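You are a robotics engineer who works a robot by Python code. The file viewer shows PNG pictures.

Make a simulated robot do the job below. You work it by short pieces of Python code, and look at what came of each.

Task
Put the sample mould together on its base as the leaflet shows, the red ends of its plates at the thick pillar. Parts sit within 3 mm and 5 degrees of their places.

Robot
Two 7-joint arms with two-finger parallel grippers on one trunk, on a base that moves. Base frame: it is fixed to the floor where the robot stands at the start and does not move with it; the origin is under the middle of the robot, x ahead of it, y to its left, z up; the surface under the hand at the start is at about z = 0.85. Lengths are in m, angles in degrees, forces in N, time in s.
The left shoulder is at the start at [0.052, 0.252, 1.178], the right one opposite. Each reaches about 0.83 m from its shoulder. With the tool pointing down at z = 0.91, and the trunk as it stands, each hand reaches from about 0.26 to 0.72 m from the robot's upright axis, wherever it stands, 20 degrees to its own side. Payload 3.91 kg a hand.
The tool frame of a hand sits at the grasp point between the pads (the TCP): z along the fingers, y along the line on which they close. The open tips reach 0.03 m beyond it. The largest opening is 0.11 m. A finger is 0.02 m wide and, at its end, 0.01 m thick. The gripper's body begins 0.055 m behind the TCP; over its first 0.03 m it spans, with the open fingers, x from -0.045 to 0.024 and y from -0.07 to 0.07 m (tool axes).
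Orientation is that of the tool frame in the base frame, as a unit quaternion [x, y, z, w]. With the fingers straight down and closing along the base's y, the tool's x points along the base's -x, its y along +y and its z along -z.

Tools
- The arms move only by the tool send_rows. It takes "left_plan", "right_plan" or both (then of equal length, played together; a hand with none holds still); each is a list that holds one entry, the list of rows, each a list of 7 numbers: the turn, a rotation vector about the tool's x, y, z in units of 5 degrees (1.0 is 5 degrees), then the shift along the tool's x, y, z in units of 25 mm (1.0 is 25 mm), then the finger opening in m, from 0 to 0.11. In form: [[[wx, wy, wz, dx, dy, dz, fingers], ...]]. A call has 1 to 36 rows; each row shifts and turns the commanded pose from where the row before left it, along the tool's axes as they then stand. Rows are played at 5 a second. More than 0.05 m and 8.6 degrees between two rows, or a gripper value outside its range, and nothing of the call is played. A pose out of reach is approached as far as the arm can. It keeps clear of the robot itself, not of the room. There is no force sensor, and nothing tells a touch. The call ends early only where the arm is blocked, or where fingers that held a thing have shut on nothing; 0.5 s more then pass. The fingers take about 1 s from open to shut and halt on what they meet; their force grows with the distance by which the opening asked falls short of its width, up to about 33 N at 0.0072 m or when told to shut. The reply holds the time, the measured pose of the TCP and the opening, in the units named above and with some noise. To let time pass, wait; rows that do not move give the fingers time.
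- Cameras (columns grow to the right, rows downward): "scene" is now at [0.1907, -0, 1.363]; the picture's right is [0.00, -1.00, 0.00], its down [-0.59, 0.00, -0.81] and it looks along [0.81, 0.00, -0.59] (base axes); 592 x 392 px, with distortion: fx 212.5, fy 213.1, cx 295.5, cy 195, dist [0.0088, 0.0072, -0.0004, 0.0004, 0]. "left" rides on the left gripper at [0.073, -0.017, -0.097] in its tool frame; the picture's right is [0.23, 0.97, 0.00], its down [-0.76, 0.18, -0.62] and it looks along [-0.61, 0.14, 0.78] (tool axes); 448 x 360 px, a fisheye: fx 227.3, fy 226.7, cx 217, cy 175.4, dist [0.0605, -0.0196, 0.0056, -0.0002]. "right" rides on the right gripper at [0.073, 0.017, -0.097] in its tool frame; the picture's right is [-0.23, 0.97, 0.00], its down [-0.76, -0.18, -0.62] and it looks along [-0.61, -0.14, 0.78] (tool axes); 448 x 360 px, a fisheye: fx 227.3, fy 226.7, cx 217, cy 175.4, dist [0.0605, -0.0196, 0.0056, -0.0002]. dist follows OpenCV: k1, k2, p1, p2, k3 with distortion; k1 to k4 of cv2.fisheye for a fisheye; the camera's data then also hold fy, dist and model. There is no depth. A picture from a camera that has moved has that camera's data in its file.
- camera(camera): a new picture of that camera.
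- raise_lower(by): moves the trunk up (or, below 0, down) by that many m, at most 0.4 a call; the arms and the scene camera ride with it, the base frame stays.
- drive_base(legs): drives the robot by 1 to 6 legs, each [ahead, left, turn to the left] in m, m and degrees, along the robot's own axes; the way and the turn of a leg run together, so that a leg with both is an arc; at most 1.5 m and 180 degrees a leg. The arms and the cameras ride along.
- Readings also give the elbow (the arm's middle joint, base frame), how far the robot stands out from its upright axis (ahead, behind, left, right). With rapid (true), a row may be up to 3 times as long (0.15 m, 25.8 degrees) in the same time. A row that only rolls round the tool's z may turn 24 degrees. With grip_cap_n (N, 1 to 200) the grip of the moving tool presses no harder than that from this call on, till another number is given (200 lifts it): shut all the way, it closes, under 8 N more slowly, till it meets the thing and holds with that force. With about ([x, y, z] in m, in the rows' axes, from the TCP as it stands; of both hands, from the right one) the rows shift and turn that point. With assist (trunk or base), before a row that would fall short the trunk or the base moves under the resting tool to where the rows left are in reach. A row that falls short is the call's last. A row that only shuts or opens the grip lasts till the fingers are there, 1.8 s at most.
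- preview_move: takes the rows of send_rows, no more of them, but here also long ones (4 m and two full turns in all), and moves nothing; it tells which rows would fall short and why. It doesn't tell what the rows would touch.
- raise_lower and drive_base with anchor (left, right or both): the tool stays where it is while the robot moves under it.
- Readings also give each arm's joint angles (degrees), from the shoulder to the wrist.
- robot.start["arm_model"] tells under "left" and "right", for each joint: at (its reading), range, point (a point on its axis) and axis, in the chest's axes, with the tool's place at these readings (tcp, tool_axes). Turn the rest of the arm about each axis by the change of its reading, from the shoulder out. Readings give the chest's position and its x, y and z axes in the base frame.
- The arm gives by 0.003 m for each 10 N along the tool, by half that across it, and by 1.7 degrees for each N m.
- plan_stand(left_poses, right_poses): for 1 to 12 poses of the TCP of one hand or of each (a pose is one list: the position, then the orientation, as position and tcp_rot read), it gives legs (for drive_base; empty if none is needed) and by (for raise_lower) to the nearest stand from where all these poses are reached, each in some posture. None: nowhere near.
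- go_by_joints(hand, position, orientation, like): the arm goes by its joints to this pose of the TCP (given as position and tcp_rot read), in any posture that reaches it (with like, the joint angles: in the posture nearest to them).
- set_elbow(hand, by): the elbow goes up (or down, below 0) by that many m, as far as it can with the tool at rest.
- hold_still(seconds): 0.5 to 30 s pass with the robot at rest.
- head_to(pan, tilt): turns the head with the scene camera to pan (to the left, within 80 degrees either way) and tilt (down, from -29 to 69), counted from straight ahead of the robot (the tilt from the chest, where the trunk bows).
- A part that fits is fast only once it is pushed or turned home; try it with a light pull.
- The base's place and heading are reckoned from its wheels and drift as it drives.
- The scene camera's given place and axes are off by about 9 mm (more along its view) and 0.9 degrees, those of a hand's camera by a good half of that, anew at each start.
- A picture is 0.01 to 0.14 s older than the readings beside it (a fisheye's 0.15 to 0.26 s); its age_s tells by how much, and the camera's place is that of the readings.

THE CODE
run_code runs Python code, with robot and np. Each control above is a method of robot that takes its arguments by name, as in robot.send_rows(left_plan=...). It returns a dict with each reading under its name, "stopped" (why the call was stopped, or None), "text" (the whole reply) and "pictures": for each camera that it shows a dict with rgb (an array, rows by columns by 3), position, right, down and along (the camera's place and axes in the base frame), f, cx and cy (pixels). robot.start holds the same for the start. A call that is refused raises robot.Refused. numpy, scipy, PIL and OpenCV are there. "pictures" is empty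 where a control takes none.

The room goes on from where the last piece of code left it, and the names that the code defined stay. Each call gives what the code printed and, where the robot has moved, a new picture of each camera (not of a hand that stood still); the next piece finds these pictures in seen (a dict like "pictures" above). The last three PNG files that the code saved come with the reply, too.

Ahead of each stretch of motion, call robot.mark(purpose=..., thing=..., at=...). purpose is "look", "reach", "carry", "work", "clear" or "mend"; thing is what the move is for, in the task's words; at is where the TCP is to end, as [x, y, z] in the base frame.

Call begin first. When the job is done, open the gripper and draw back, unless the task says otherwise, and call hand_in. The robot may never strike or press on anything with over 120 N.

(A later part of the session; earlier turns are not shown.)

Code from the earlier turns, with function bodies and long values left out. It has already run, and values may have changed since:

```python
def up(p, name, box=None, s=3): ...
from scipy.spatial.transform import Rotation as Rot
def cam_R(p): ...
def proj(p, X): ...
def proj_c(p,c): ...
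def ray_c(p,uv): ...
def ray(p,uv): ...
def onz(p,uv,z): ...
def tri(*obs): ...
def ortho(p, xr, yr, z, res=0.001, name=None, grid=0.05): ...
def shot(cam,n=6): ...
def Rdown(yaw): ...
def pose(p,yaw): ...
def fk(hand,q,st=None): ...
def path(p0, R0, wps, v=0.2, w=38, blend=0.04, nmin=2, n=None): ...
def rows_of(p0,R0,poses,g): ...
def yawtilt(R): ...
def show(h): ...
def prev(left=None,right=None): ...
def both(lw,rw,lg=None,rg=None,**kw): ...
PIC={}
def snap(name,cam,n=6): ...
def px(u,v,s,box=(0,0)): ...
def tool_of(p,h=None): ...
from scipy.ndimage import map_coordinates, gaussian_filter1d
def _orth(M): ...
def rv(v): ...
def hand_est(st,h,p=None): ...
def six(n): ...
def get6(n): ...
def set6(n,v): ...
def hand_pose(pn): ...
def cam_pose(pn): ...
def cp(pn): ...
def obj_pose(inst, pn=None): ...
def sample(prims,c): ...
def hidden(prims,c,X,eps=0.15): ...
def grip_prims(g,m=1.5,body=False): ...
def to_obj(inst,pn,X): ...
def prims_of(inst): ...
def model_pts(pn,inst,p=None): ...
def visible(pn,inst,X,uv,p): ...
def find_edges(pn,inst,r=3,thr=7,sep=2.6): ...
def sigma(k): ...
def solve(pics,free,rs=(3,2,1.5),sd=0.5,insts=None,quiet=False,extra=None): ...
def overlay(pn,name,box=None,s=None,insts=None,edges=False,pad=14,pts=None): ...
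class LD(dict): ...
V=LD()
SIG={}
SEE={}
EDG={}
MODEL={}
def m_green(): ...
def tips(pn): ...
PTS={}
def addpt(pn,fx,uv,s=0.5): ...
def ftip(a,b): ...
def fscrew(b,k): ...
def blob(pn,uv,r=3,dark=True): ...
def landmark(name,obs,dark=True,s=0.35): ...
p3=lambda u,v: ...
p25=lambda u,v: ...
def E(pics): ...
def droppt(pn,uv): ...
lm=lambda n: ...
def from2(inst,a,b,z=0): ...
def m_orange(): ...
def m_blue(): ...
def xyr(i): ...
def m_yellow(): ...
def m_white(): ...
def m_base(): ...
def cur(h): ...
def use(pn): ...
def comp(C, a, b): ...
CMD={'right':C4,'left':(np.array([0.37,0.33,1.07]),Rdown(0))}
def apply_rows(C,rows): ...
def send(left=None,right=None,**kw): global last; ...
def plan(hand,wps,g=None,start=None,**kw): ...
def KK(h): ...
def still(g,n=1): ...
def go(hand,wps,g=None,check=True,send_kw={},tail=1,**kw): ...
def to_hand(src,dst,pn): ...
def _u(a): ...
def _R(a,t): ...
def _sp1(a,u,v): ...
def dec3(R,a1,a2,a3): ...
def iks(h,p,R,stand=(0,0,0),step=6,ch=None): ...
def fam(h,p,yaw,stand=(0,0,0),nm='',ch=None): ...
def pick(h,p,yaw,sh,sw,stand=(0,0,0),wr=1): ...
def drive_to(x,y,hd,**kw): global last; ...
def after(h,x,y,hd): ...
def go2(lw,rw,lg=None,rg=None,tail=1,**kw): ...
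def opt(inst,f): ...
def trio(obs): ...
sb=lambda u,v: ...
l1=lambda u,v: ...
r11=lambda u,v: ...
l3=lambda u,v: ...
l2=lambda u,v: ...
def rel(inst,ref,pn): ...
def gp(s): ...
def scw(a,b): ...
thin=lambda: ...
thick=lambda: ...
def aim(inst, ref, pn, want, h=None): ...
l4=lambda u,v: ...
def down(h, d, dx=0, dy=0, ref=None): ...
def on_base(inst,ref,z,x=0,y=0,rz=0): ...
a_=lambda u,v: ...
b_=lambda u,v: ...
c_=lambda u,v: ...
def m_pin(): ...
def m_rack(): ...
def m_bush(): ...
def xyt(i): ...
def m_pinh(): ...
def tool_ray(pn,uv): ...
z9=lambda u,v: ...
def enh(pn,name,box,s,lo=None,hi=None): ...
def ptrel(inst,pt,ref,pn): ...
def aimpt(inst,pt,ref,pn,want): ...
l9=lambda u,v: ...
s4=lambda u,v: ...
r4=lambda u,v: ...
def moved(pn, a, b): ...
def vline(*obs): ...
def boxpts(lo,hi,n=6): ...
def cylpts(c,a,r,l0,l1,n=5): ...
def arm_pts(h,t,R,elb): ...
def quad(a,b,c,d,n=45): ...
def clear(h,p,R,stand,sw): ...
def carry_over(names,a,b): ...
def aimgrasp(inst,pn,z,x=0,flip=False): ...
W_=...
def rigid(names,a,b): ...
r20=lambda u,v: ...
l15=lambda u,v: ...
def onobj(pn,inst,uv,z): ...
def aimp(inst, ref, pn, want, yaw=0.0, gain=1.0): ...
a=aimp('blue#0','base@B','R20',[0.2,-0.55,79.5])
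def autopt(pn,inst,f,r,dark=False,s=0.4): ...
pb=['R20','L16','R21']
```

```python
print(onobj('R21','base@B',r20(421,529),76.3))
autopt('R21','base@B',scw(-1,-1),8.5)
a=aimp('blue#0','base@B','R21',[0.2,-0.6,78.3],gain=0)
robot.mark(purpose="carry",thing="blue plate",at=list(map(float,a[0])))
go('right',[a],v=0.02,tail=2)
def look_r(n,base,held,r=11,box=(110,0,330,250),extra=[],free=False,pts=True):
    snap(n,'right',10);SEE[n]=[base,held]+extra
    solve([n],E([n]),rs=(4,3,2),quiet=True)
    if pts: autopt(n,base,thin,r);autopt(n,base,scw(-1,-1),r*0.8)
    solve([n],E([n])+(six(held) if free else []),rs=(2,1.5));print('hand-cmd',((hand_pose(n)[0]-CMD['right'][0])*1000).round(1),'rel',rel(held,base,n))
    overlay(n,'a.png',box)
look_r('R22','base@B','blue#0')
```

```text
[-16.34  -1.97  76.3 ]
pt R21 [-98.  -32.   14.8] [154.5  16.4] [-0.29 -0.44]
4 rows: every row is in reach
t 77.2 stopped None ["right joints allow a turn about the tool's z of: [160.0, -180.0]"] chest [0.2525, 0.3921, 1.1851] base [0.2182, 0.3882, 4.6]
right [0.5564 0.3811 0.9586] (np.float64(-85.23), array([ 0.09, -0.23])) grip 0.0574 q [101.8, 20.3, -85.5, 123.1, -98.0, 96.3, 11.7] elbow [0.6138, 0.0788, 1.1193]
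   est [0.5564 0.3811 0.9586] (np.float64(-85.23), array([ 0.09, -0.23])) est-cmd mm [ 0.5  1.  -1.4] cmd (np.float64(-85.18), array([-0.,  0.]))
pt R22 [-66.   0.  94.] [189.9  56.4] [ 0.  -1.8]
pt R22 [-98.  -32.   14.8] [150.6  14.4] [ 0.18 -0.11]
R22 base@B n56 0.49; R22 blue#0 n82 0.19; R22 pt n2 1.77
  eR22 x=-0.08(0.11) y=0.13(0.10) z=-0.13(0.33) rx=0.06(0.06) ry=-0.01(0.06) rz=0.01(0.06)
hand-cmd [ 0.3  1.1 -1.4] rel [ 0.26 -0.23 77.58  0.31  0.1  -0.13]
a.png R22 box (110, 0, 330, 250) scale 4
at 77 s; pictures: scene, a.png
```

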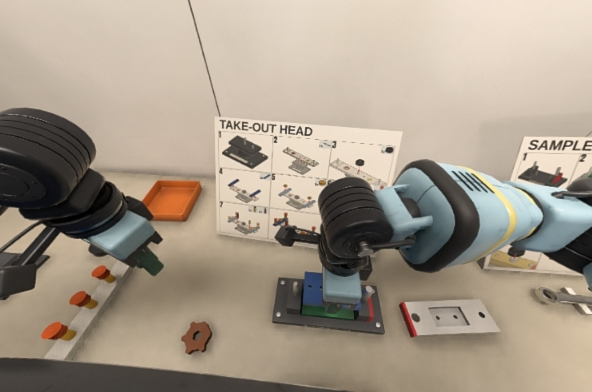

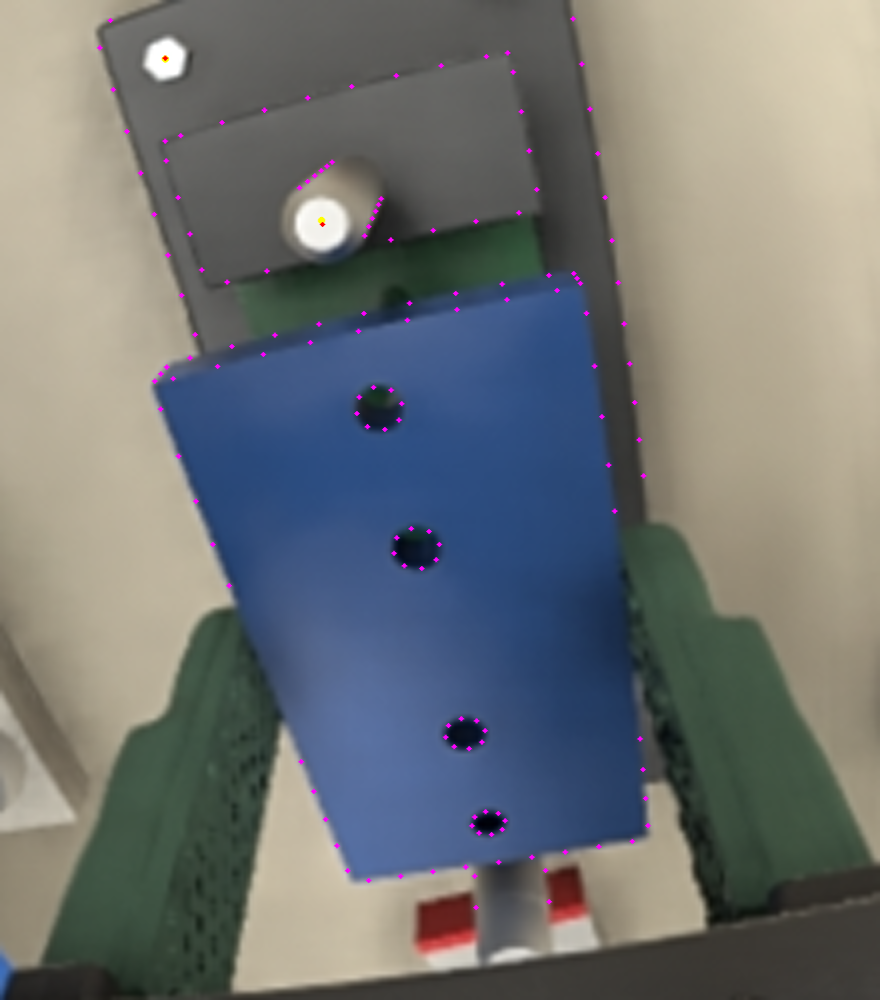

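```python
def bright(pn,uv,r):
    g=PIC[pn]['rgb'].astype(float).min(2);a=np.arange(-r-3,r+3.01,0.25);X,Y=np.meshgrid(a,a);I=map_coordinates(g,[Y+uv[1],X+uv[0]],order=1)
    from scipy.ndimage import label
    c=len(a)//2;top=np.median(I[np.hypot(X,Y)<2]);lab,_=label(I>0.82*top);m=lab==lab[c,c];return uv+np.array([X[m].mean(),Y[m].mean()])
def autopt(pn,inst,f,r,s=0.4):
    uv=proj(cp(pn),opt(inst,f)(pn))[0];u2=bright(pn,uv,r);print('pt',pn,np.round(f(),1),uv.round(1),(u2-uv).round(2))
    if np.linalg.norm(u2-uv)<2 and uv[1]>6: addpt(pn,opt(inst,f),u2,s)
a=down('right',6.5,0,-0.3,'base@B')
robot.mark(purpose="carry",thing="blue plate",at=list(map(float,a[0])))
go('right',[a],v=0.012,tail=1)
look_r('R23','base@B','blue#0',free=True)
```

```text
7 rows: every row is in reach
t 78.8 stopped None ["right joints allow a turn about the tool's z of: [160.0, -180.0]"] chest [0.2525, 0.3921, 1.1851] base [0.2182, 0.3882, 4.6]
right [0.5559 0.3796 0.9522] (np.float64(-85.14), array([ 0.1 , -0.28])) grip 0.0574 q [101.2, 20.5, -86.1, 123.2, -98.9, 96.0, 11.6] elbow [0.6138, 0.0794, 1.1179]
   est [0.5559 0.3796 0.9522] (np.float64(-85.14), array([ 0.1 , -0.28])) est-cmd mm [ 0.3 -0.5 -1.3] cmd (np.float64(-85.18), array([-0.,  0.]))
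pt R23 [-66.   0.  94.] [189.   55.6] [ 0.23 -0.51]
pt R23 [-98.  -32.   14.8] [149.   12.5] [-0.09 -0.43]
R23 base@B n56 0.40; R23 blue#0 n80 0.22
  eR23 x=-0.29(0.11) y=0.83(0.09) z=0.33(0.31) rx=0.02(0.06) ry=-0.04(0.06) rz=0.03(0.06)
  blue#0 x=0.53(0.12) y=0.04(0.09) z=-30.80(0.22) rx=0.16(0.46) ry=0.27(0.21) rz=-0.24(0.10)
hand-cmd [ 0.3  0.2 -0.8] rel [ 1.19 -0.61 71.72  0.27  0.01 -0.05]
a.png R23 box (110, 0, 330, 250) scale 4
at 79 s; pictures: scene, right, a.png
```

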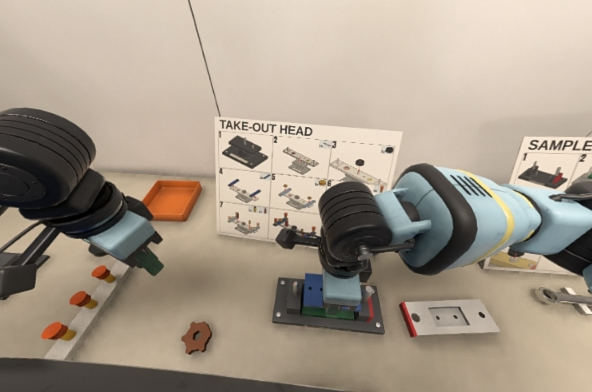

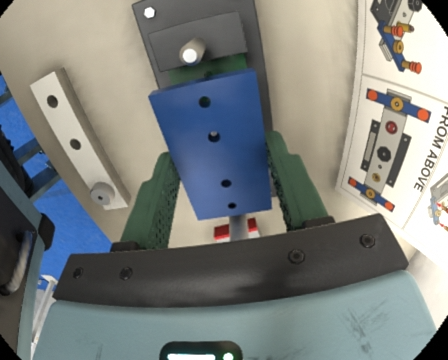

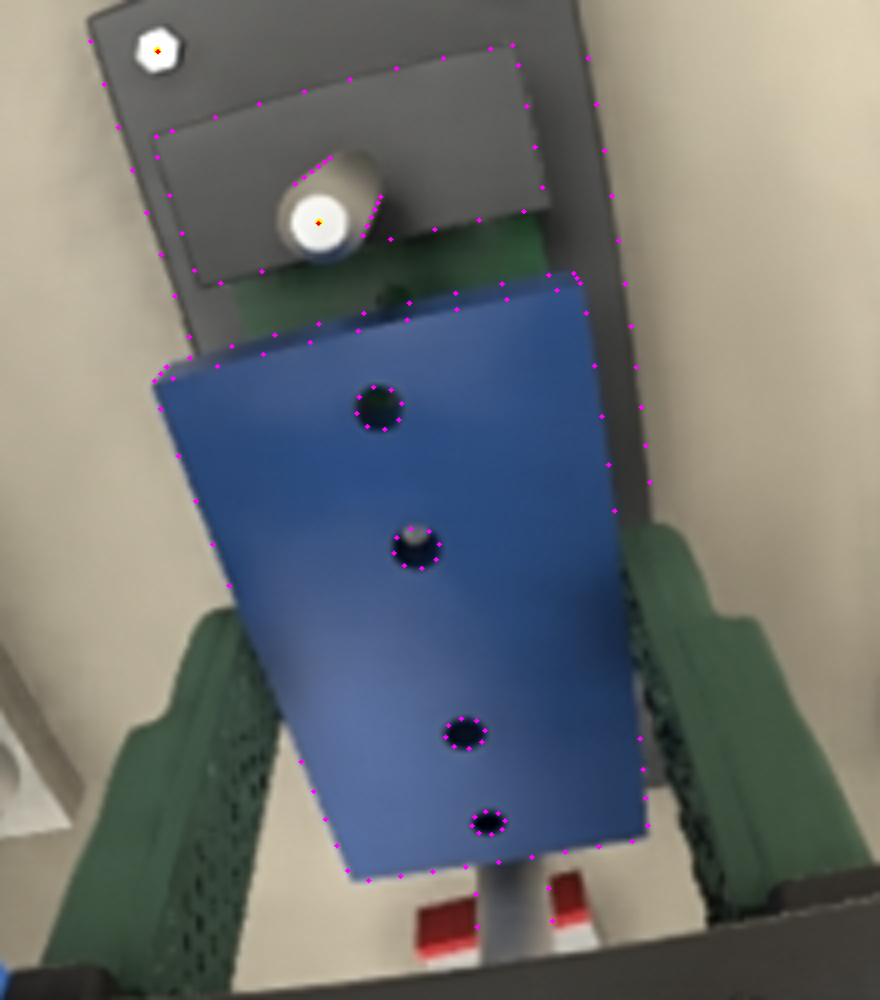

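```python
a0=down('right',6,-0.7,0.2,'base@B');a=down('right',71.7-42.5,-0.7,0.3,'base@B')
robot.mark(purpose="carry",thing="blue plate",at=list(map(float,a[0])))
go('right',[a0,a],v=0.025,tail=2)
look_r('R24','base@B','blue#0',r=13,free=True)
```

```text
11 rows: every row is in reach
t 81.1 stopped None ["right joints allow a turn about the tool's z of: [170.0, -180.0]"] chest [0.2525, 0.392, 1.1851] base [0.2182, 0.3882, 4.6]
right [0.556  0.3808 0.9223] (np.float64(-85.16), array([ 0.11, -0.25])) grip 0.0574 q [98.4, 20.6, -89.0, 122.2, -103.3, 93.9, 10.8] elbow [0.6097, 0.0789, 1.1008]
   est [0.556  0.3808 0.9223] (np.float64(-85.16), array([ 0.11, -0.25])) est-cmd mm [ 0.2  0.  -2. ] cmd (np.float64(-85.18), array([-0.,  0.]))
pt R24 [-66.   0.  94.] [178.5  72.2] [ 0.06 -0.52]
pt R24 [-98.  -32.   14.8] [136.1  13.1] [-0.13 -0.68]
R24 base@B n54 0.35; R24 blue#0 n62 0.39
  eR24 x=-0.11(0.09) y=0.27(0.06) z=-0.71(0.18) rx=0.03(0.06) ry=-0.01(0.05) rz=0.03(0.06)
  blue#0 x=0.11(0.16) y=0.02(0.10) z=-30.16(0.28) rx=-0.07(0.47) ry=0.81(0.23) rz=-0.24(0.11)
hand-cmd [ 0.1  0.3 -2.2] rel [-0.08 -0.54 41.7   0.01  0.57 -0.03]
a.png R24 box (110, 0, 330, 250) scale 4
at 81 s; pictures: scene, right, a.png
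```

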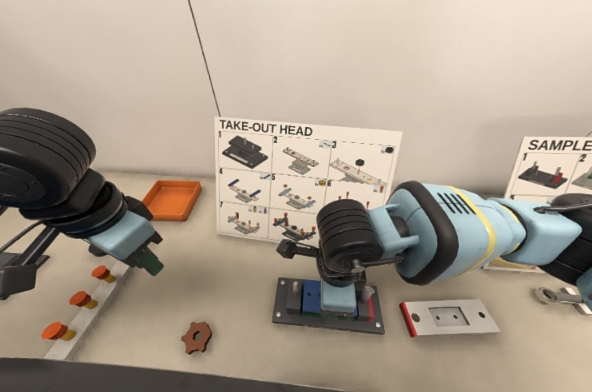

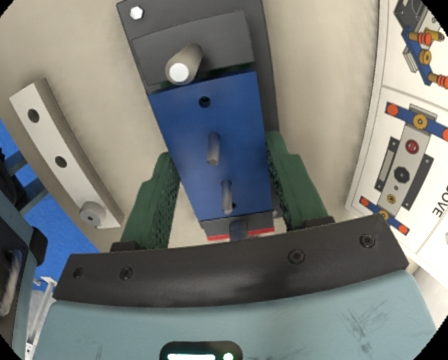

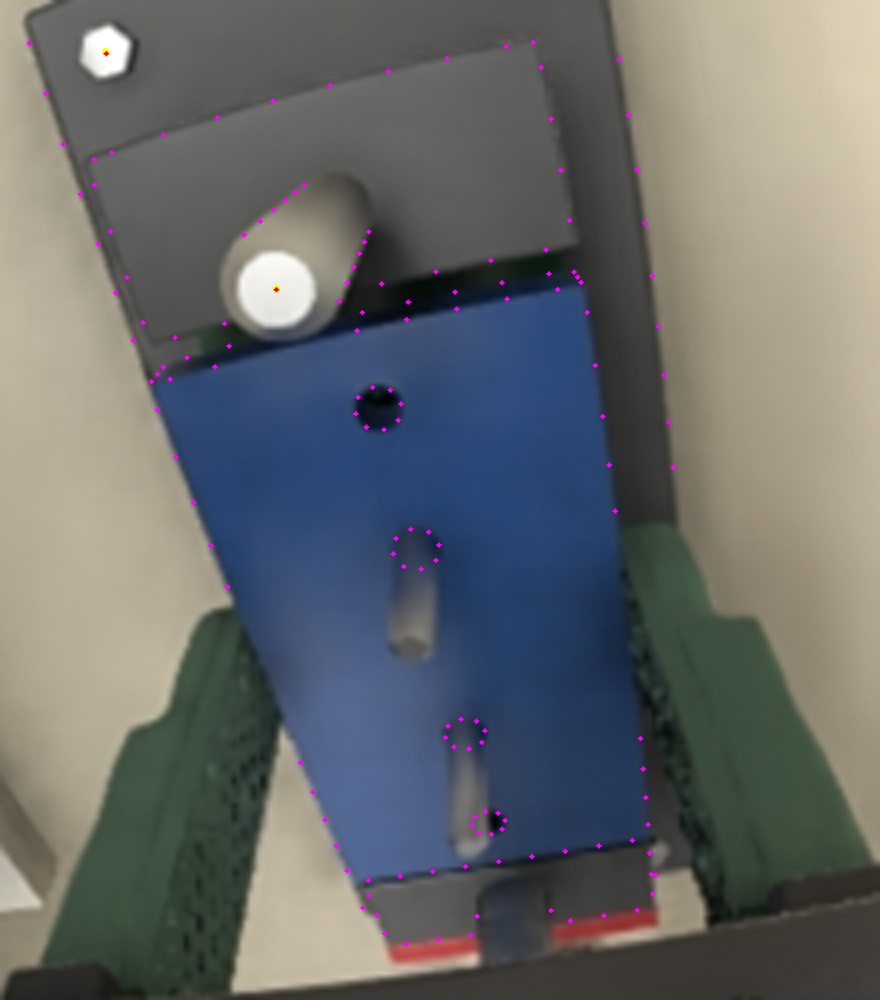

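```python
set6('blue#0',[0.53,0.04,-30.8,0.16,0.27,-0.24]);r_=rel('blue#0','base@B','R24');print(r_)
a0=down('right',1,-0.1,0.3,'base@B');a=down('right',r_[2]-24.5,-0.1,0.3,'base@B')
robot.mark(purpose="carry",thing="blue plate",at=list(map(float,a[0])))
go('right',[a0,a],v=0.018,tail=2)
look_r('R25','base@B','blue#0',r=15)
```

```text
[ 0.34 -0.52 41.07  0.24  0.02 -0.03]
10 rows: every row is in reach
t 83.2 stopped None ["right joints allow a turn about the tool's z of: [170.0, -180.0]"] chest [0.2524, 0.3921, 1.1851] base [0.2182, 0.3882, 4.6]
right [0.556  0.3816 0.9075] (np.float64(-85.22), array([ 0.05, -0.29])) grip 0.0574 q [97.0, 20.6, -90.4, 121.4, -105.4, 92.8, 10.2] elbow [0.6047, 0.0773, 1.0926]
   est [0.556  0.3816 0.9075] (np.float64(-85.22), array([ 0.05, -0.29])) est-cmd mm [-0.1  0.7 -0.2] cmd (np.float64(-85.18), array([-0.,  0.]))
pt R25 [-66.   0.  94.] [168.4  87.3] [ 0.18 -0.59]
pt R25 [-98.  -32.   14.8] [127.   13.6] [ 0.1  -0.77]
R25 base@B n63 0.32; R25 blue#0 n39 0.32
  eR25 x=-0.14(0.06) y=0.38(0.06) z=-1.15(0.14) rx=0.04(0.05) ry=-0.01(0.05) rz=0.04(0.05)
hand-cmd [ 0.1  0.6 -1.2] rel [-0.04 -0.21 25.48  0.2  -0.01 -0.01]
a.png R25 box (110, 0, 330, 250) scale 4
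at 83 s; pictures: scene, right, a.png
```

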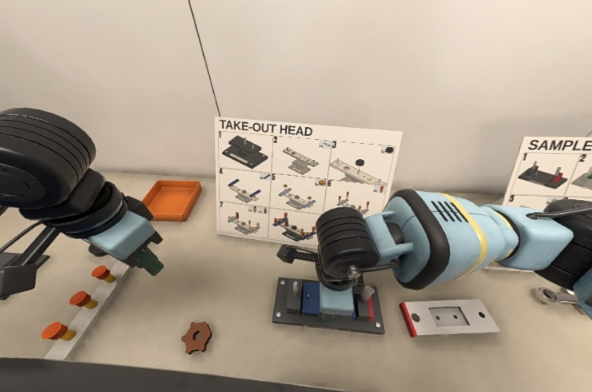

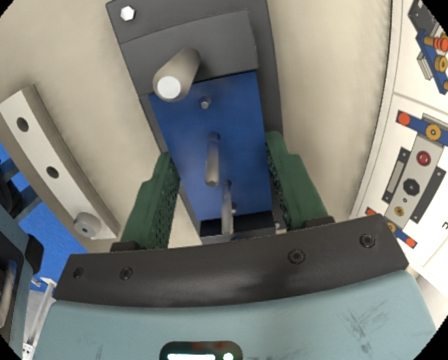

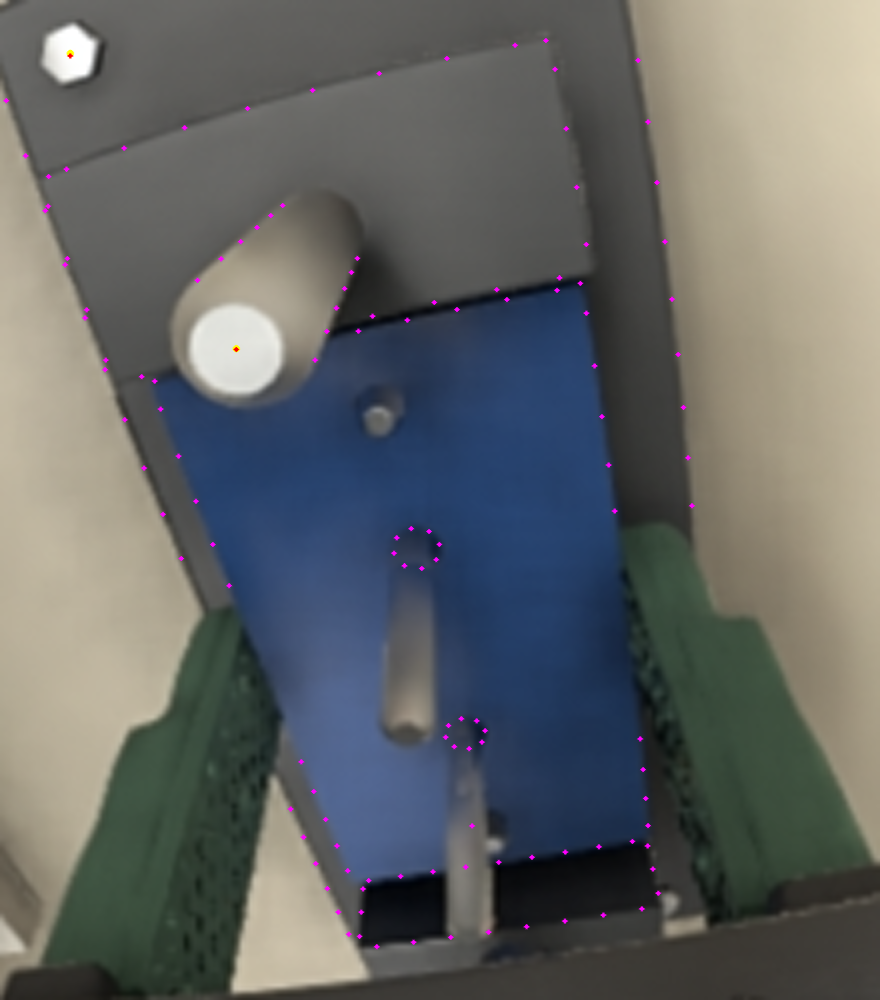

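```python
p0,R0_=CMD['right']
robot.mark(purpose="clear",thing="blue plate",at=list(map(float,p0+[0,0,0.09])))
send(right=still(0.078))
w=get6('white@B');Tp=[w[0]/1000,w[1]/1000,0.915]
robot.mark(purpose="reach",thing="white plate",at=Tp)
go('right',[(p0+[0,0,0.10],R0_),([0.57,0.25,1.01],Rdown(-165)),([Tp[0],Tp[1],0.96],Rdown(w[5])),(Tp,Rdown(w[5]))],v=0.13,w=42,blend=0.02,tail=1)
snap('R26','right',10);snap('L18','left',10);snap('S17','scene',10);SEE['R26']=['white@B']
overlay('R26','a.png',(0,0,448,270),3);up(PIC['S17'],'b.png',(260,260,400,345),8);up(PIC['L18'],'c.png',(0,80,110,180),9)
```

```text
t 83.8 stopped None ["right joints allow a turn about the tool's z of: [170.0, -180.0]"] chest [0.2525, 0.3921, 1.1851] base [0.2183, 0.3882, 4.6]
right [0.5566 0.3815 0.9064] (np.float64(-85.25), array([ 0.02, -0.3 ])) grip 0.0783 q [96.9, 20.6, -90.5, 121.3, -105.5, 92.7, 10.2] elbow [0.6097, 0.0806, 1.0906]
   est [0.5566 0.3815 0.9064] (np.float64(-85.25), array([ 0.02, -0.3 ])) est-cmd mm [ 0.5  0.5 -1.3] cmd (np.float64(-85.18), array([-0.,  0.]))
30 rows: every row is in reach
t 90.0 stopped None ["right joints allow a turn about the tool's z of: [20.0, -320.0]"] chest [0.2526, 0.3918, 1.1875] base [0.2182, 0.3882, 4.6]
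right [0.5715 0.1417 0.9145] (np.float64(102.54), array([0.08, 0.09])) grip 0.0783 q [90.9, 68.2, -83.0, 137.2, -104.9, 86.9, 150.9] elbow [0.454, -0.1432, 1.124]
   est [0.5715 0.1417 0.9145] (np.float64(102.54), array([0.08, 0.09])) est-cmd mm [-0.8 -0.6 -0.5] cmd (np.float64(102.61), array([0., 0.]))
a.png R26 box (0, 0, 448, 270) scale 3
at 90 s; pictures: scene, right, a.png, b.png, c.png
```

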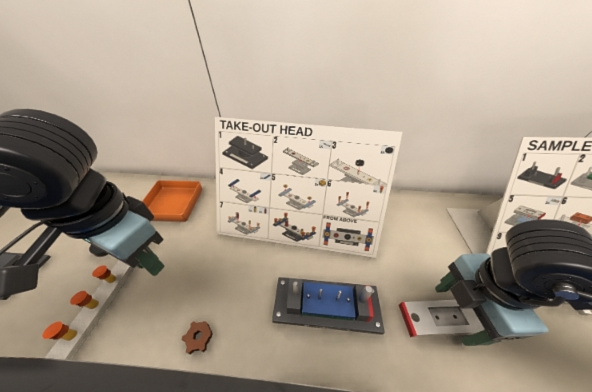

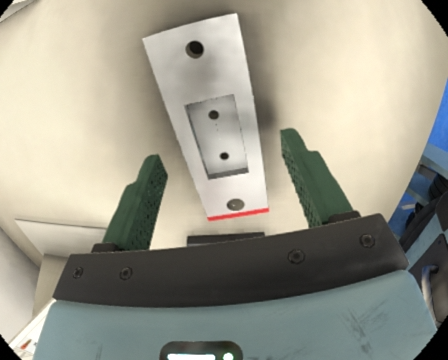

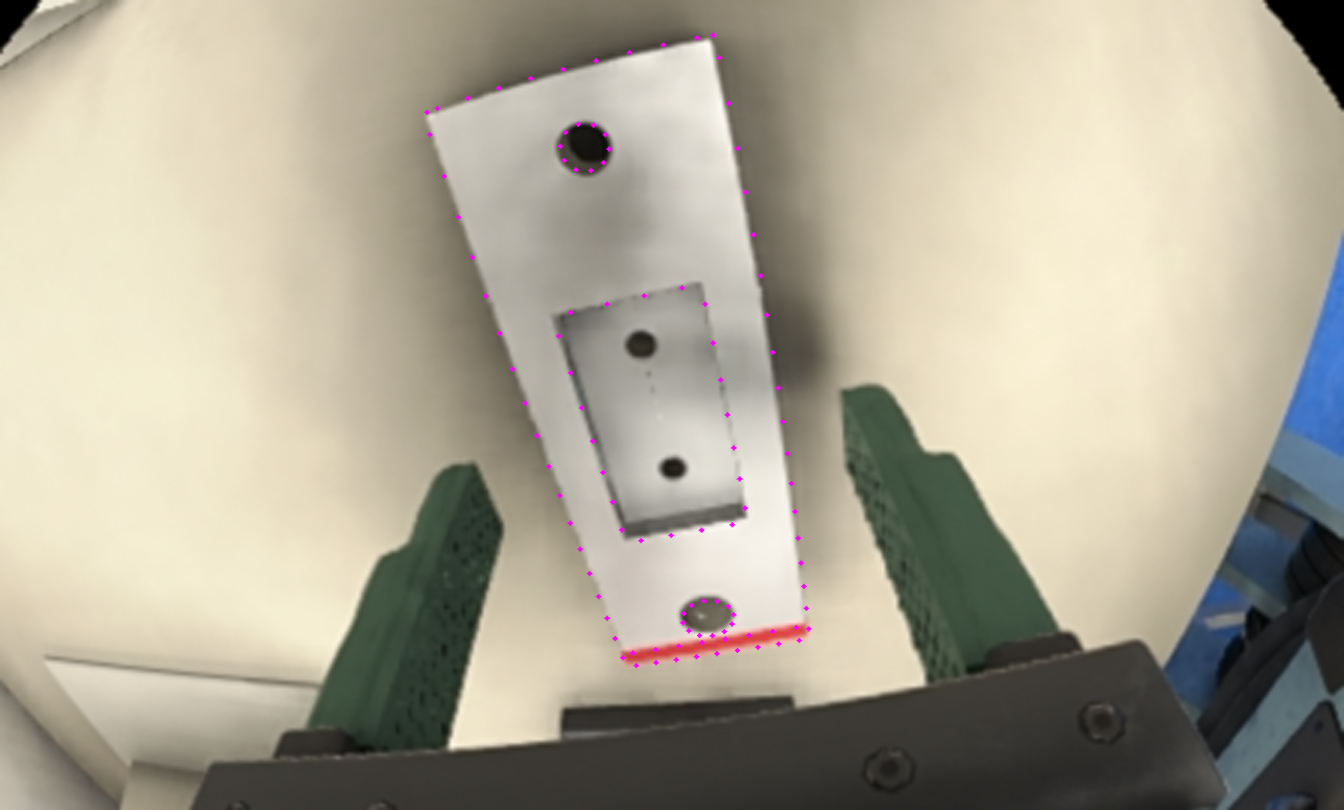

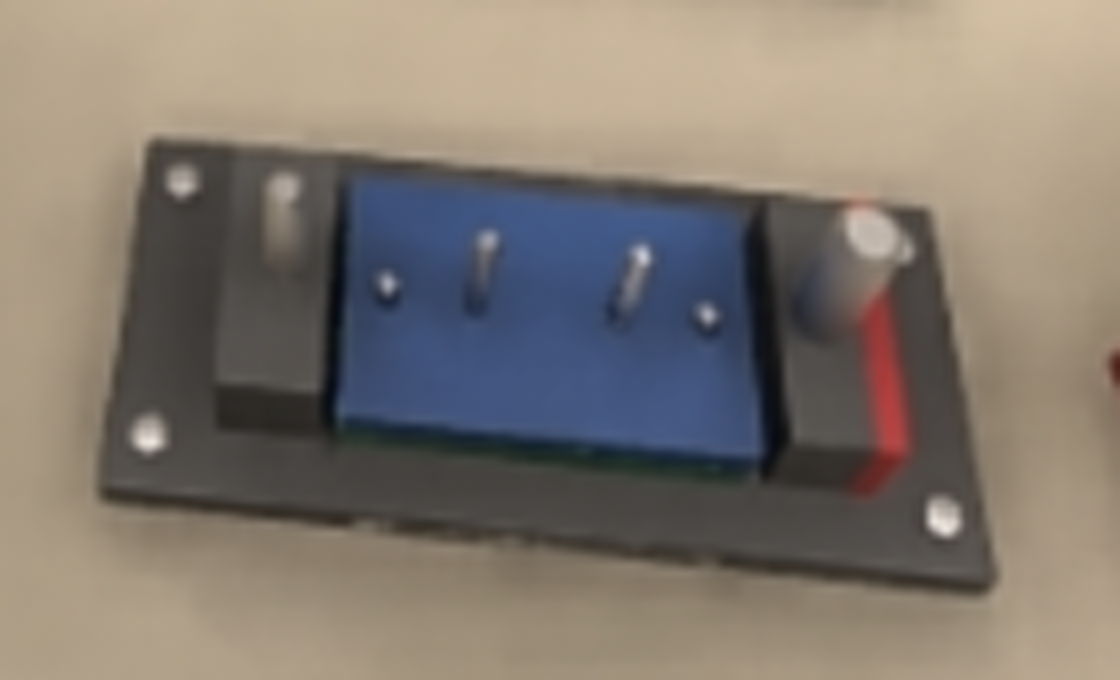

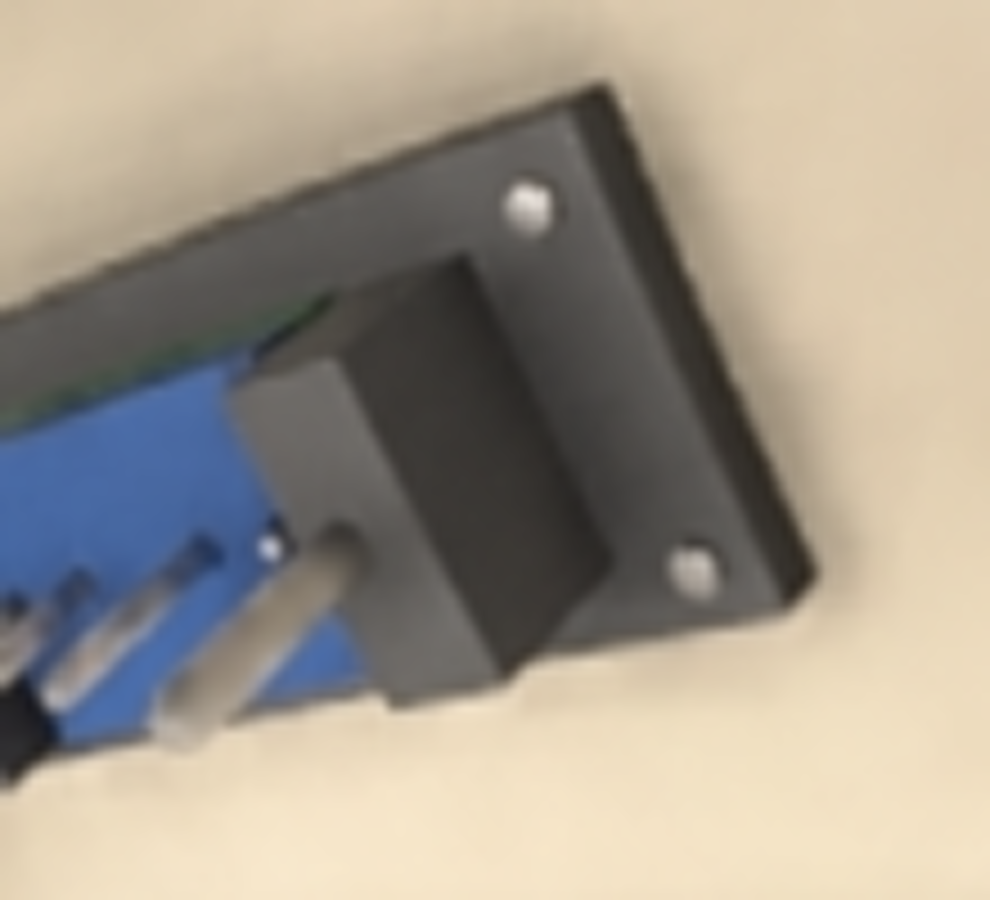

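```python
def m_white():
    L,W,H=V['w.L']/2,V['w.W']/2,V['w.H'];a,b=V['w.pl']/2,V['w.pw']/2;r=L-V['y.red'];f=H-V['w.pd']
    o=[('seg',(-L,s*W,z),(L,s*W,z),18) for s in(-1,1) for z in(0,H)]+[('seg',(s*L,-W,z),(s*L,W,z),9) for s in(-1,1) for z in(0,H)]
    o+=[('obox',(-L,-W,0),(L,W,f)),('obox',(-L,-W,0),(-a,W,H)),('obox',(a,-W,0),(L,W,H)),('obox',(-L,-W,0),(L,-b,H)),('obox',(-L,b,0),(L,W,H))]
    return o+[('seg',(r,-W,H),(r,W,H),8),('circ',V['p.a'],0,H,V['y.r1'],16),('circ',-V['p.a'],0,H,V['y.r2'],16),
      ('seg',(-a,-b,H),(a,-b,H),7),('seg',(-a,b,H),(a,b,H),7),('seg',(-a,-b,H),(-a,b,H),4),('seg',(a,-b,H),(a,b,H),4),('seg',(a,-b,f),(a,b,f),4)]+[('circ',s*V['g.b'],0,f,V['w.rb'],10) for s in(-1,1)]
MODEL['white']=m_white;V['y.r2']=5.3;V['white@B.z']=0.
pw=['R16','R26','R15','R10']
solve(pw,E(pw)+xyr('white@B')+xyr('white@A')+['w.H','w.pd','w.rb','w.pl','w.pw','y.r2','y.r1','w.L','w.W'],rs=(3,2,1.5));print(hand_pose('R26')[0]-CMD['right'][0])
to_hand('white@B','white#0','R26');print(get6('white#0'))
overlay('R26','a.png',(110,0,330,240))
def aimg(inst,pn,z,x=0):
    h=PIC[pn]['cam'];t,R=obj_pose(inst,pn);th,Rh=hand_pose(pn);return CMD[h][0]+(t+R@np.array([x,0,z])/1000-th),CMD[h][1]
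a=aimg('white@B','R26',33.5)
robot.mark(purpose="reach",thing="white plate",at=list(map(float,a[0])))
go('right',[a],v=0.06,g=0.07)
snap('R27','right');SEE['R27']=['white@B'];solve(['R27'],E(['R27']),rs=(4,2,1.5));to_hand('white@B','white#0','R27');v=get6('white#0');print(v)
if abs(v[1])<2.5 and abs(v[0])<3 and abs(v[2]+33.5)<2.5 and len(EDG['R27','white@B'][0])>90:
    send(right=still(0.0));snap('R28','right');SEE['R28']=['white#0'];V['white#0.y']=0.;solve(['R28'],six('white#0'),rs=(4,2,1.5));overlay('R28','b.png',(100,0,340,260))
```

```text
R16 white@B n99 0.30; R16 blue@B n79 0.23; R26 white@B n132 0.29; R15 blue@A n85 0.17; R15 white@A n106 0.21; R10 white@A n84 0.16; R10 green#0 n88 0.24
  eR16 x=1.24(0.34) y=-0.04(0.28) z=-0.25(0.35) rx=0.02(0.06) ry=-0.10(0.06) rz=-0.03(0.05)
  eR26 x=-0.14(0.36) y=-0.49(0.35) z=0.95(0.32) rx=-0.02(0.07) ry=-0.01(0.07) rz=-0.00(0.06)
  eR15 x=-0.05(0.40) y=0.06(0.34) z=0.09(0.35) rx=-0.01(0.06) ry=-0.00(0.05) rz=0.02(0.05)
  eR10 x=0.03(0.39) y=0.05(0.37) z=0.10(0.47) rx=0.00(0.07) ry=-0.00(0.07) rz=-0.01(0.06)
  white@B x=572.39(0.36) y=142.31(0.34) rz=102.66(0.08)
  white@A x=571.66(0.34) y=142.00(0.32) rz=102.55(0.10)
  w H=17.34(0.35) pd=7.81(0.23) rb=3.26(0.07) pl=65.40(0.24) pw=33.48(0.20) L=163.90(0.26) W=57.83(0.13)
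  y r2=5.25(0.07) r1=7.70(0.10)
[-0.0006 -0.001   0.0002]
[  0.7782  -0.8264 -64.9491   0.1386   0.0674   0.1801]
a.png R26 box (110, 0, 330, 240) scale 4
7 rows: every row is in reach
t 91.6 stopped None ["right joints allow a turn about the tool's z of: [20.0, -320.0]"] chest [0.2526, 0.3918, 1.1875] base [0.2182, 0.3882, 4.6]
right [0.5723 0.1436 0.8832] (np.float64(102.48), array([0.1 , 0.11])) grip 0.0715 q [87.0, 67.0, -84.9, 135.1, -110.0, 84.0, 150.7] elbow [0.4577, -0.1431, 1.1147]
   est [0.5723 0.1436 0.8832] (np.float64(102.48), array([0.1 , 0.11])) est-cmd mm [-0.7  0.2 -0.4] cmd (np.float64(102.61), array([0., 0.]))
R27 white@B n110 0.37
  eR27 x=0.57(0.06) y=-0.60(0.06) z=0.69(0.12) rx=0.00(0.06) ry=-0.01(0.07) rz=0.01(0.05)
[ -0.2885   0.9111 -33.1632   0.1531   0.0543   0.2   ]
t 92.6 stopped None ["right joints allow a turn about the tool's z of: [20.0, -320.0]"] chest [0.2526, 0.3918, 1.1875] base [0.2182, 0.3882, 4.6]
right [0.5722 0.1432 0.8832] (np.float64(102.48), array([0.15, 0.05])) grip 0.0579 q [87.0, 67.1, -84.9, 135.1, -110.0, 84.0, 150.7] elbow [0.4577, -0.1431, 1.1147]
   est [0.5722 0.1432 0.8832] (np.float64(102.48), array([0.15, 0.05])) est-cmd mm [-0.9 -0.2 -0.4] cmd (np.float64(102.61), array([0., 0.]))
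R28 white#0 n100 0.35
  white#0 x=-0.44(0.08) y=-0.06(0.16) z=-32.46(0.15) rx=0.01(0.59) ry=0.10(0.17) rz=0.12(0.07)
b.png R28 box (100, 0, 340, 260) scale 3
at 93 s; pictures: scene, right, a.png, b.png
```

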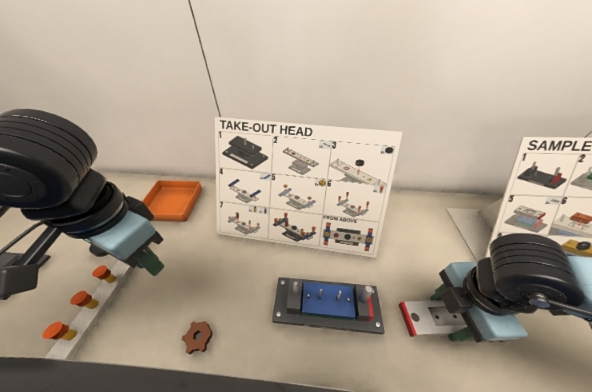

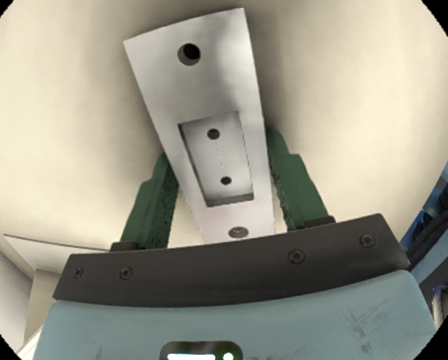

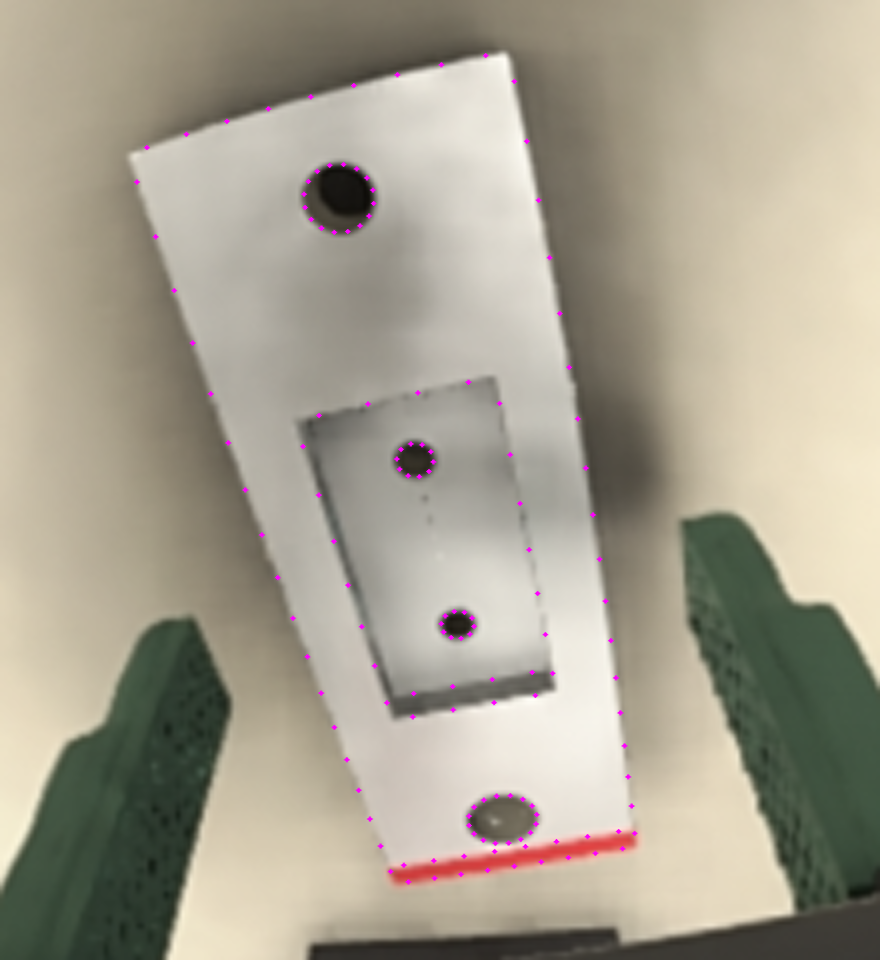

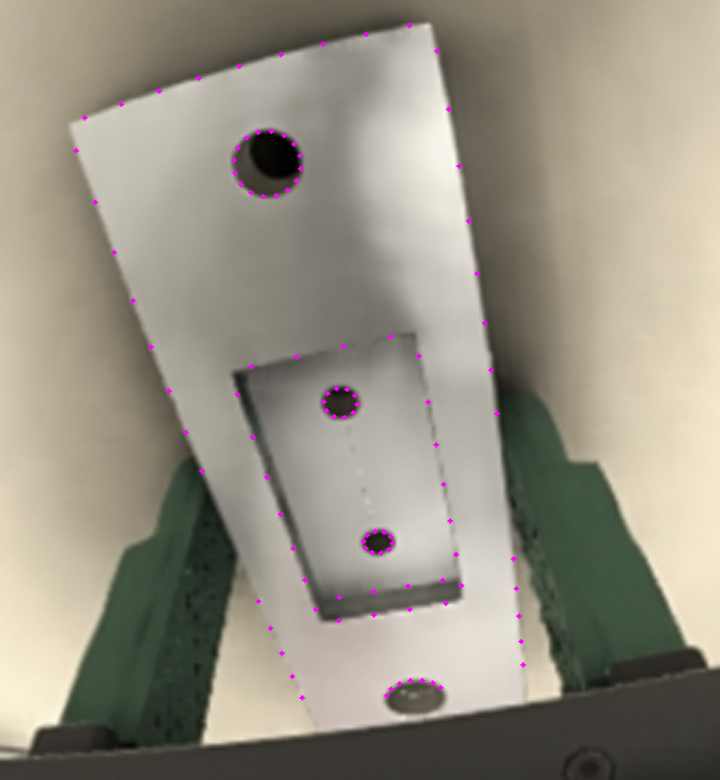

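```python
rigid(['green','rack','bush'],'A','B')
pb=['R20','L16','R21','R22','R23','R24','R25']
for n in ('R21','R22'):
    PTS[n]=[];autopt(n,'base@B',thin,11);autopt(n,'base@B',scw(-1,-1),9)
for n in pb:
    if n[0]=='R': SEE[n]=['base@B','rack@B','bush@B'];PIC[n]['occ']=['blue#0','green@B']
solve(pb,E(pb)+xyr('base@B')+xyr('rack@B')+['rack@B.z','bush@B.x','bush@B.y','bush@B.z'],rs=(3,2,1.5))
print(rel('rack@B','base@B',None),rel('rack@A','base@A',None))
p0,R0_=CMD['right'];b=get6('base@B');v=get6('white#0')
t,R=obj_pose('base@B');Tp=t+R@np.array([-v[0],-v[1],104-v[2]])/1000-[0.0002,0.0005,-0.001]
robot.mark(purpose="carry",thing="white plate",at=list(map(float,Tp)))
go('right',[(p0+[0,0,0.05],R0_),([0.568,0.21,1.015],Rdown(-175)),([Tp[0],Tp[1],1.015],Rdown(b[5]-v[5])),(Tp,Rdown(b[5]-v[5]))],v=0.1,w=40,blend=0.015,tail=2)
snap('R29','right',10);snap('S18','scene',10);SEE['R29']=['rack@B','bush@B','white#0','base@B']
solve(['R29'],E(['R29'])+six('white#0'),rs=(3,2,1.5));print('hand-cmd',((hand_pose('R29')[0]-CMD['right'][0])*1000).round(1),'rel',rel('white#0','base@B','R29'))
overlay('R29','a.png',(20,0,330,250),pts=[opt('base@B',thin)('R29')]);up(PIC['S18'],'b.png',(260,230,410,345),8)
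```

```text
pt R21 [-66.   0.  94.] [194.8  58. ] [ 0.07 -0.09]
pt R21 [-98.  -32.   14.8] [154.5  16.4] [-0.26 -0.42]
pt R22 [-66.   0.  94.] [190.1  55.6] [-0.33 -0.18]
pt R22 [-98.  -32.   14.8] [150.8  14. ] [0.04 0.21]
R20 base@B n23 0.34; R20 rack@B n88 0.12; R20 bush@B n18 0.23; L16 base@B n77 0.34; R21 base@B n59 0.41; R21 rack@B n90 0.14; R21 bush@B n20 0.23; R22 base@B n57 0.35; R22 rack@B n90 0.20; R22 bush@B n20 0.43; R23 base@B n56 0.39; R23 rack@B n91 0.14; R23 bush@B n26 0.44; R24 base@B n54 0.36; R24 rack@B n90 0.13; R24 bush@B n24 0.30; R25 base@B n63 0.34; R25 rack@B n85 0.14; R25 bush@B n23 0.26
  base@B x=556.57(0.24) y=380.57(0.24) rz=-85.48(0.05)
  rack@B x=407.21(0.27) y=368.91(0.26) rz=-85.53(0.06) z=0.01(0.19)
  bush@B x=411.05(0.43) y=313.79(0.40) z=15.80(0.38)
[  -0.13 -149.82    0.01    0.      0.     -0.05] [  -0.2  -149.97    0.      0.      0.      0.02]
30 rows: every row is in reach
t 99.0 stopped None ["right joints allow a turn about the tool's z of: [160.0, -180.0]"] chest [0.2529, 0.3918, 1.1873] base [0.2182, 0.3882, 4.6]
right [0.5572 0.3791 0.9869] (np.float64(-85.7), array([-0.02, -0.17])) grip 0.0579 q [103.5, 20.3, -82.2, 123.3, -94.3, 98.6, 12.3] elbow [0.6167, 0.0816, 1.1332]
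   est [0.5572 0.3791 0.9869] (np.float64(-85.7), array([-0.02, -0.17])) est-cmd mm [ 0.8 -0.5 -0.8] cmd (np.float64(-85.61), array([0., 0.]))
R29 rack@B n89 0.15; R29 bush@B n21 0.53; R29 white#0 n102 0.48; R29 base@B n17 0.27
  eR29 x=0.02(0.18) y=0.70(0.25) z=-1.03(0.21) rx=-0.02(0.06) ry=-0.04(0.06) rz=-0.10(0.05)
  white#0 x=-0.42(0.09) y=0.26(0.15) z=-32.49(0.15) rx=0.81(0.60) ry=-0.05(0.18) rz=0.09(0.07)
hand-cmd [ 1.1  0.3 -2.2] rel [  0.42   1.2  102.8    0.8   -0.25  -0.15]
a.png R29 box (20, 0, 330, 250) scale 3
at 99 s; pictures: scene, right, a.png, b.png
```

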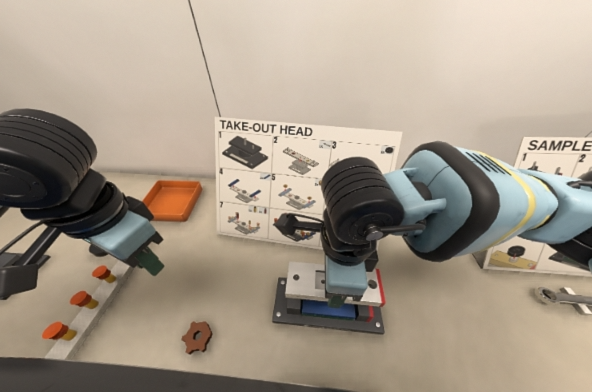

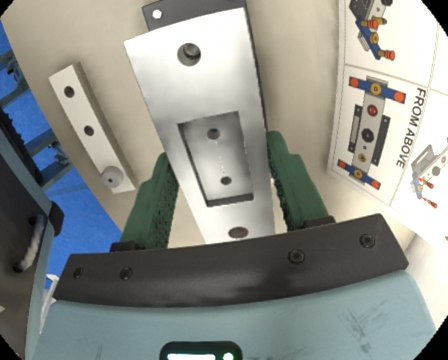

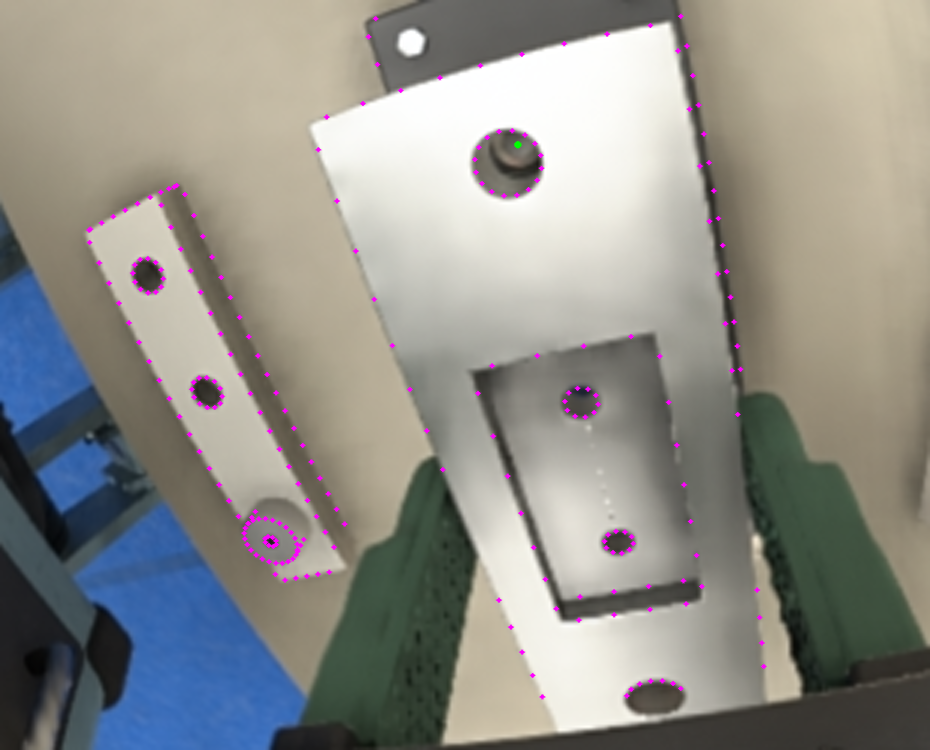

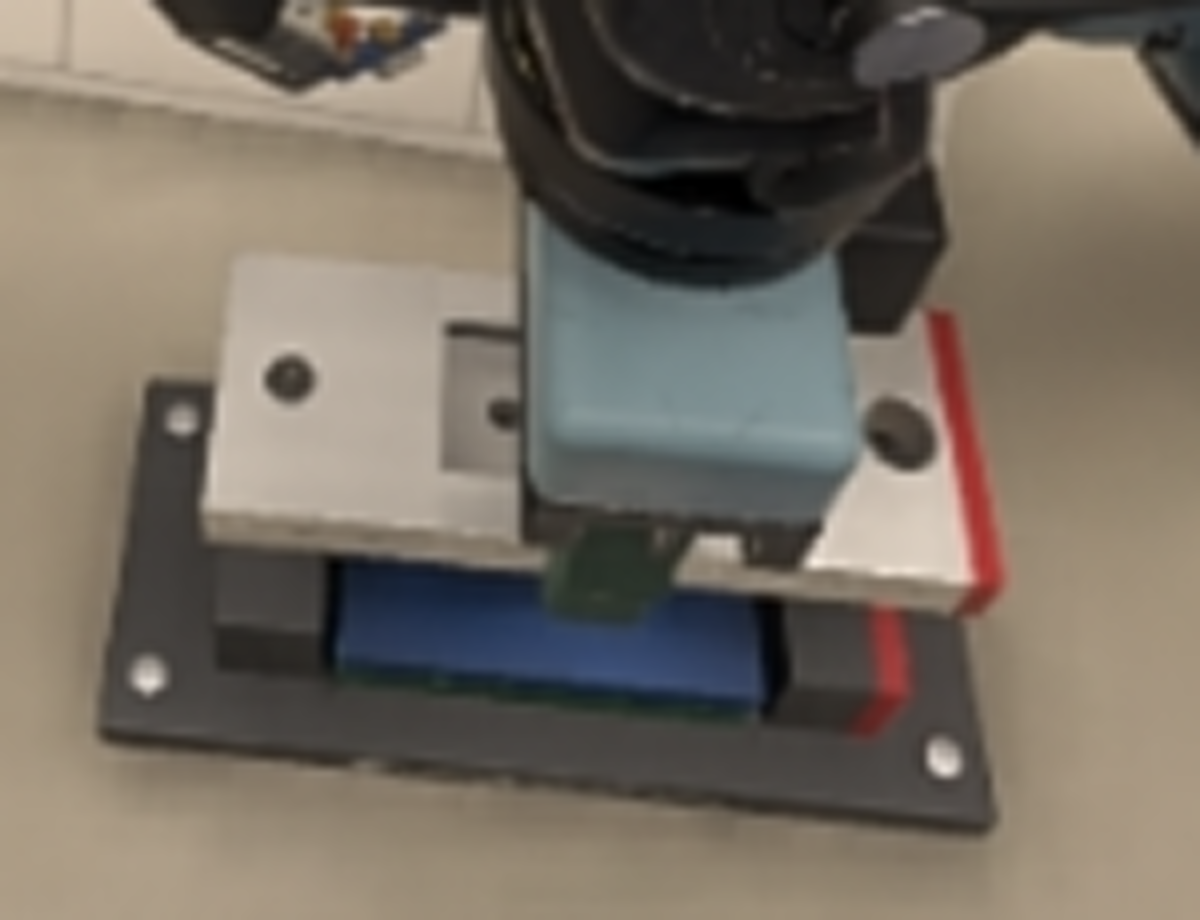

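```python
set6('white#0',[-0.43,0,-32.47,0,0.05,0.1]);r_=rel('white#0','base@B','R29');print(r_)
Rn=Rot.from_euler('z',0.1,degrees=True)*CMD['right'][1]
a0=(down('right',2,-0.3,-0.75,'base@B')[0],Rn);a=(down('right',r_[2]-90,-0.3,-0.75,'base@B')[0],Rn)
robot.mark(purpose="carry",thing="white plate",at=list(map(float,a[0])))
go('right',[a0,a],v=0.014,tail=1)
def look2(n,held,base,extra,box=(20,0,330,250),h='right'):
    snap(n,h,10);SEE[n]=extra+[held,base];SIG[held+'.rx']=(0,0.1);SIG[held+'.y']=(0,0.2)
    solve([n],E([n])+six(held),rs=(3,2,1.5));print('hand-cmd',((hand_pose(n)[0]-CMD[h][0])*1000).round(1),'rel',rel(held,base,n))
    overlay(n,'a.png',box,pts=[opt(base,thin)(n)])
look2('R30','white#0','base@B',['rack@B'])
```

```text
[  0.41   0.93 102.81  -0.01  -0.15  -0.15]
9 rows: every row is in reach
t 100.9 stopped None ["right joints allow a turn about the tool's z of: [160.0, -180.0]"] chest [0.2529, 0.3918, 1.1873] base [0.2182, 0.3882, 4.6]
right [0.5568 0.3796 0.9741] (np.float64(-85.68), array([-0.01, -0.18])) grip 0.0579 q [102.3, 20.3, -83.5, 123.3, -96.2, 97.8, 12.2] elbow [0.6138, 0.0796, 1.1267]
   est [0.5568 0.3796 0.9741] (np.float64(-85.68), array([-0.01, -0.18])) est-cmd mm [ 1.1 -0.3 -0.8] cmd (np.float64(-85.51), array([0., 0.]))
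R30 rack@B n93 0.17; R30 white#0 n101 0.47; R30 base@B n16 0.22
  eR30 x=-0.15(0.18) y=0.03(0.23) z=-0.68(0.21) rx=-0.00(0.06) ry=-0.03(0.06) rz=0.01(0.05)
  white#0 x=-0.37(0.08) y=0.05(0.06) z=-32.53(0.14) rx=0.01(0.10) ry=-0.21(0.17) rz=0.07(0.07)
hand-cmd [ 1.2 -0.1 -1.3] rel [ 0.56  0.3  90.79 -0.03 -0.36 -0.11]
a.png R30 box (20, 0, 330, 250) scale 3
at 101 s; pictures: scene, right, a.png
```

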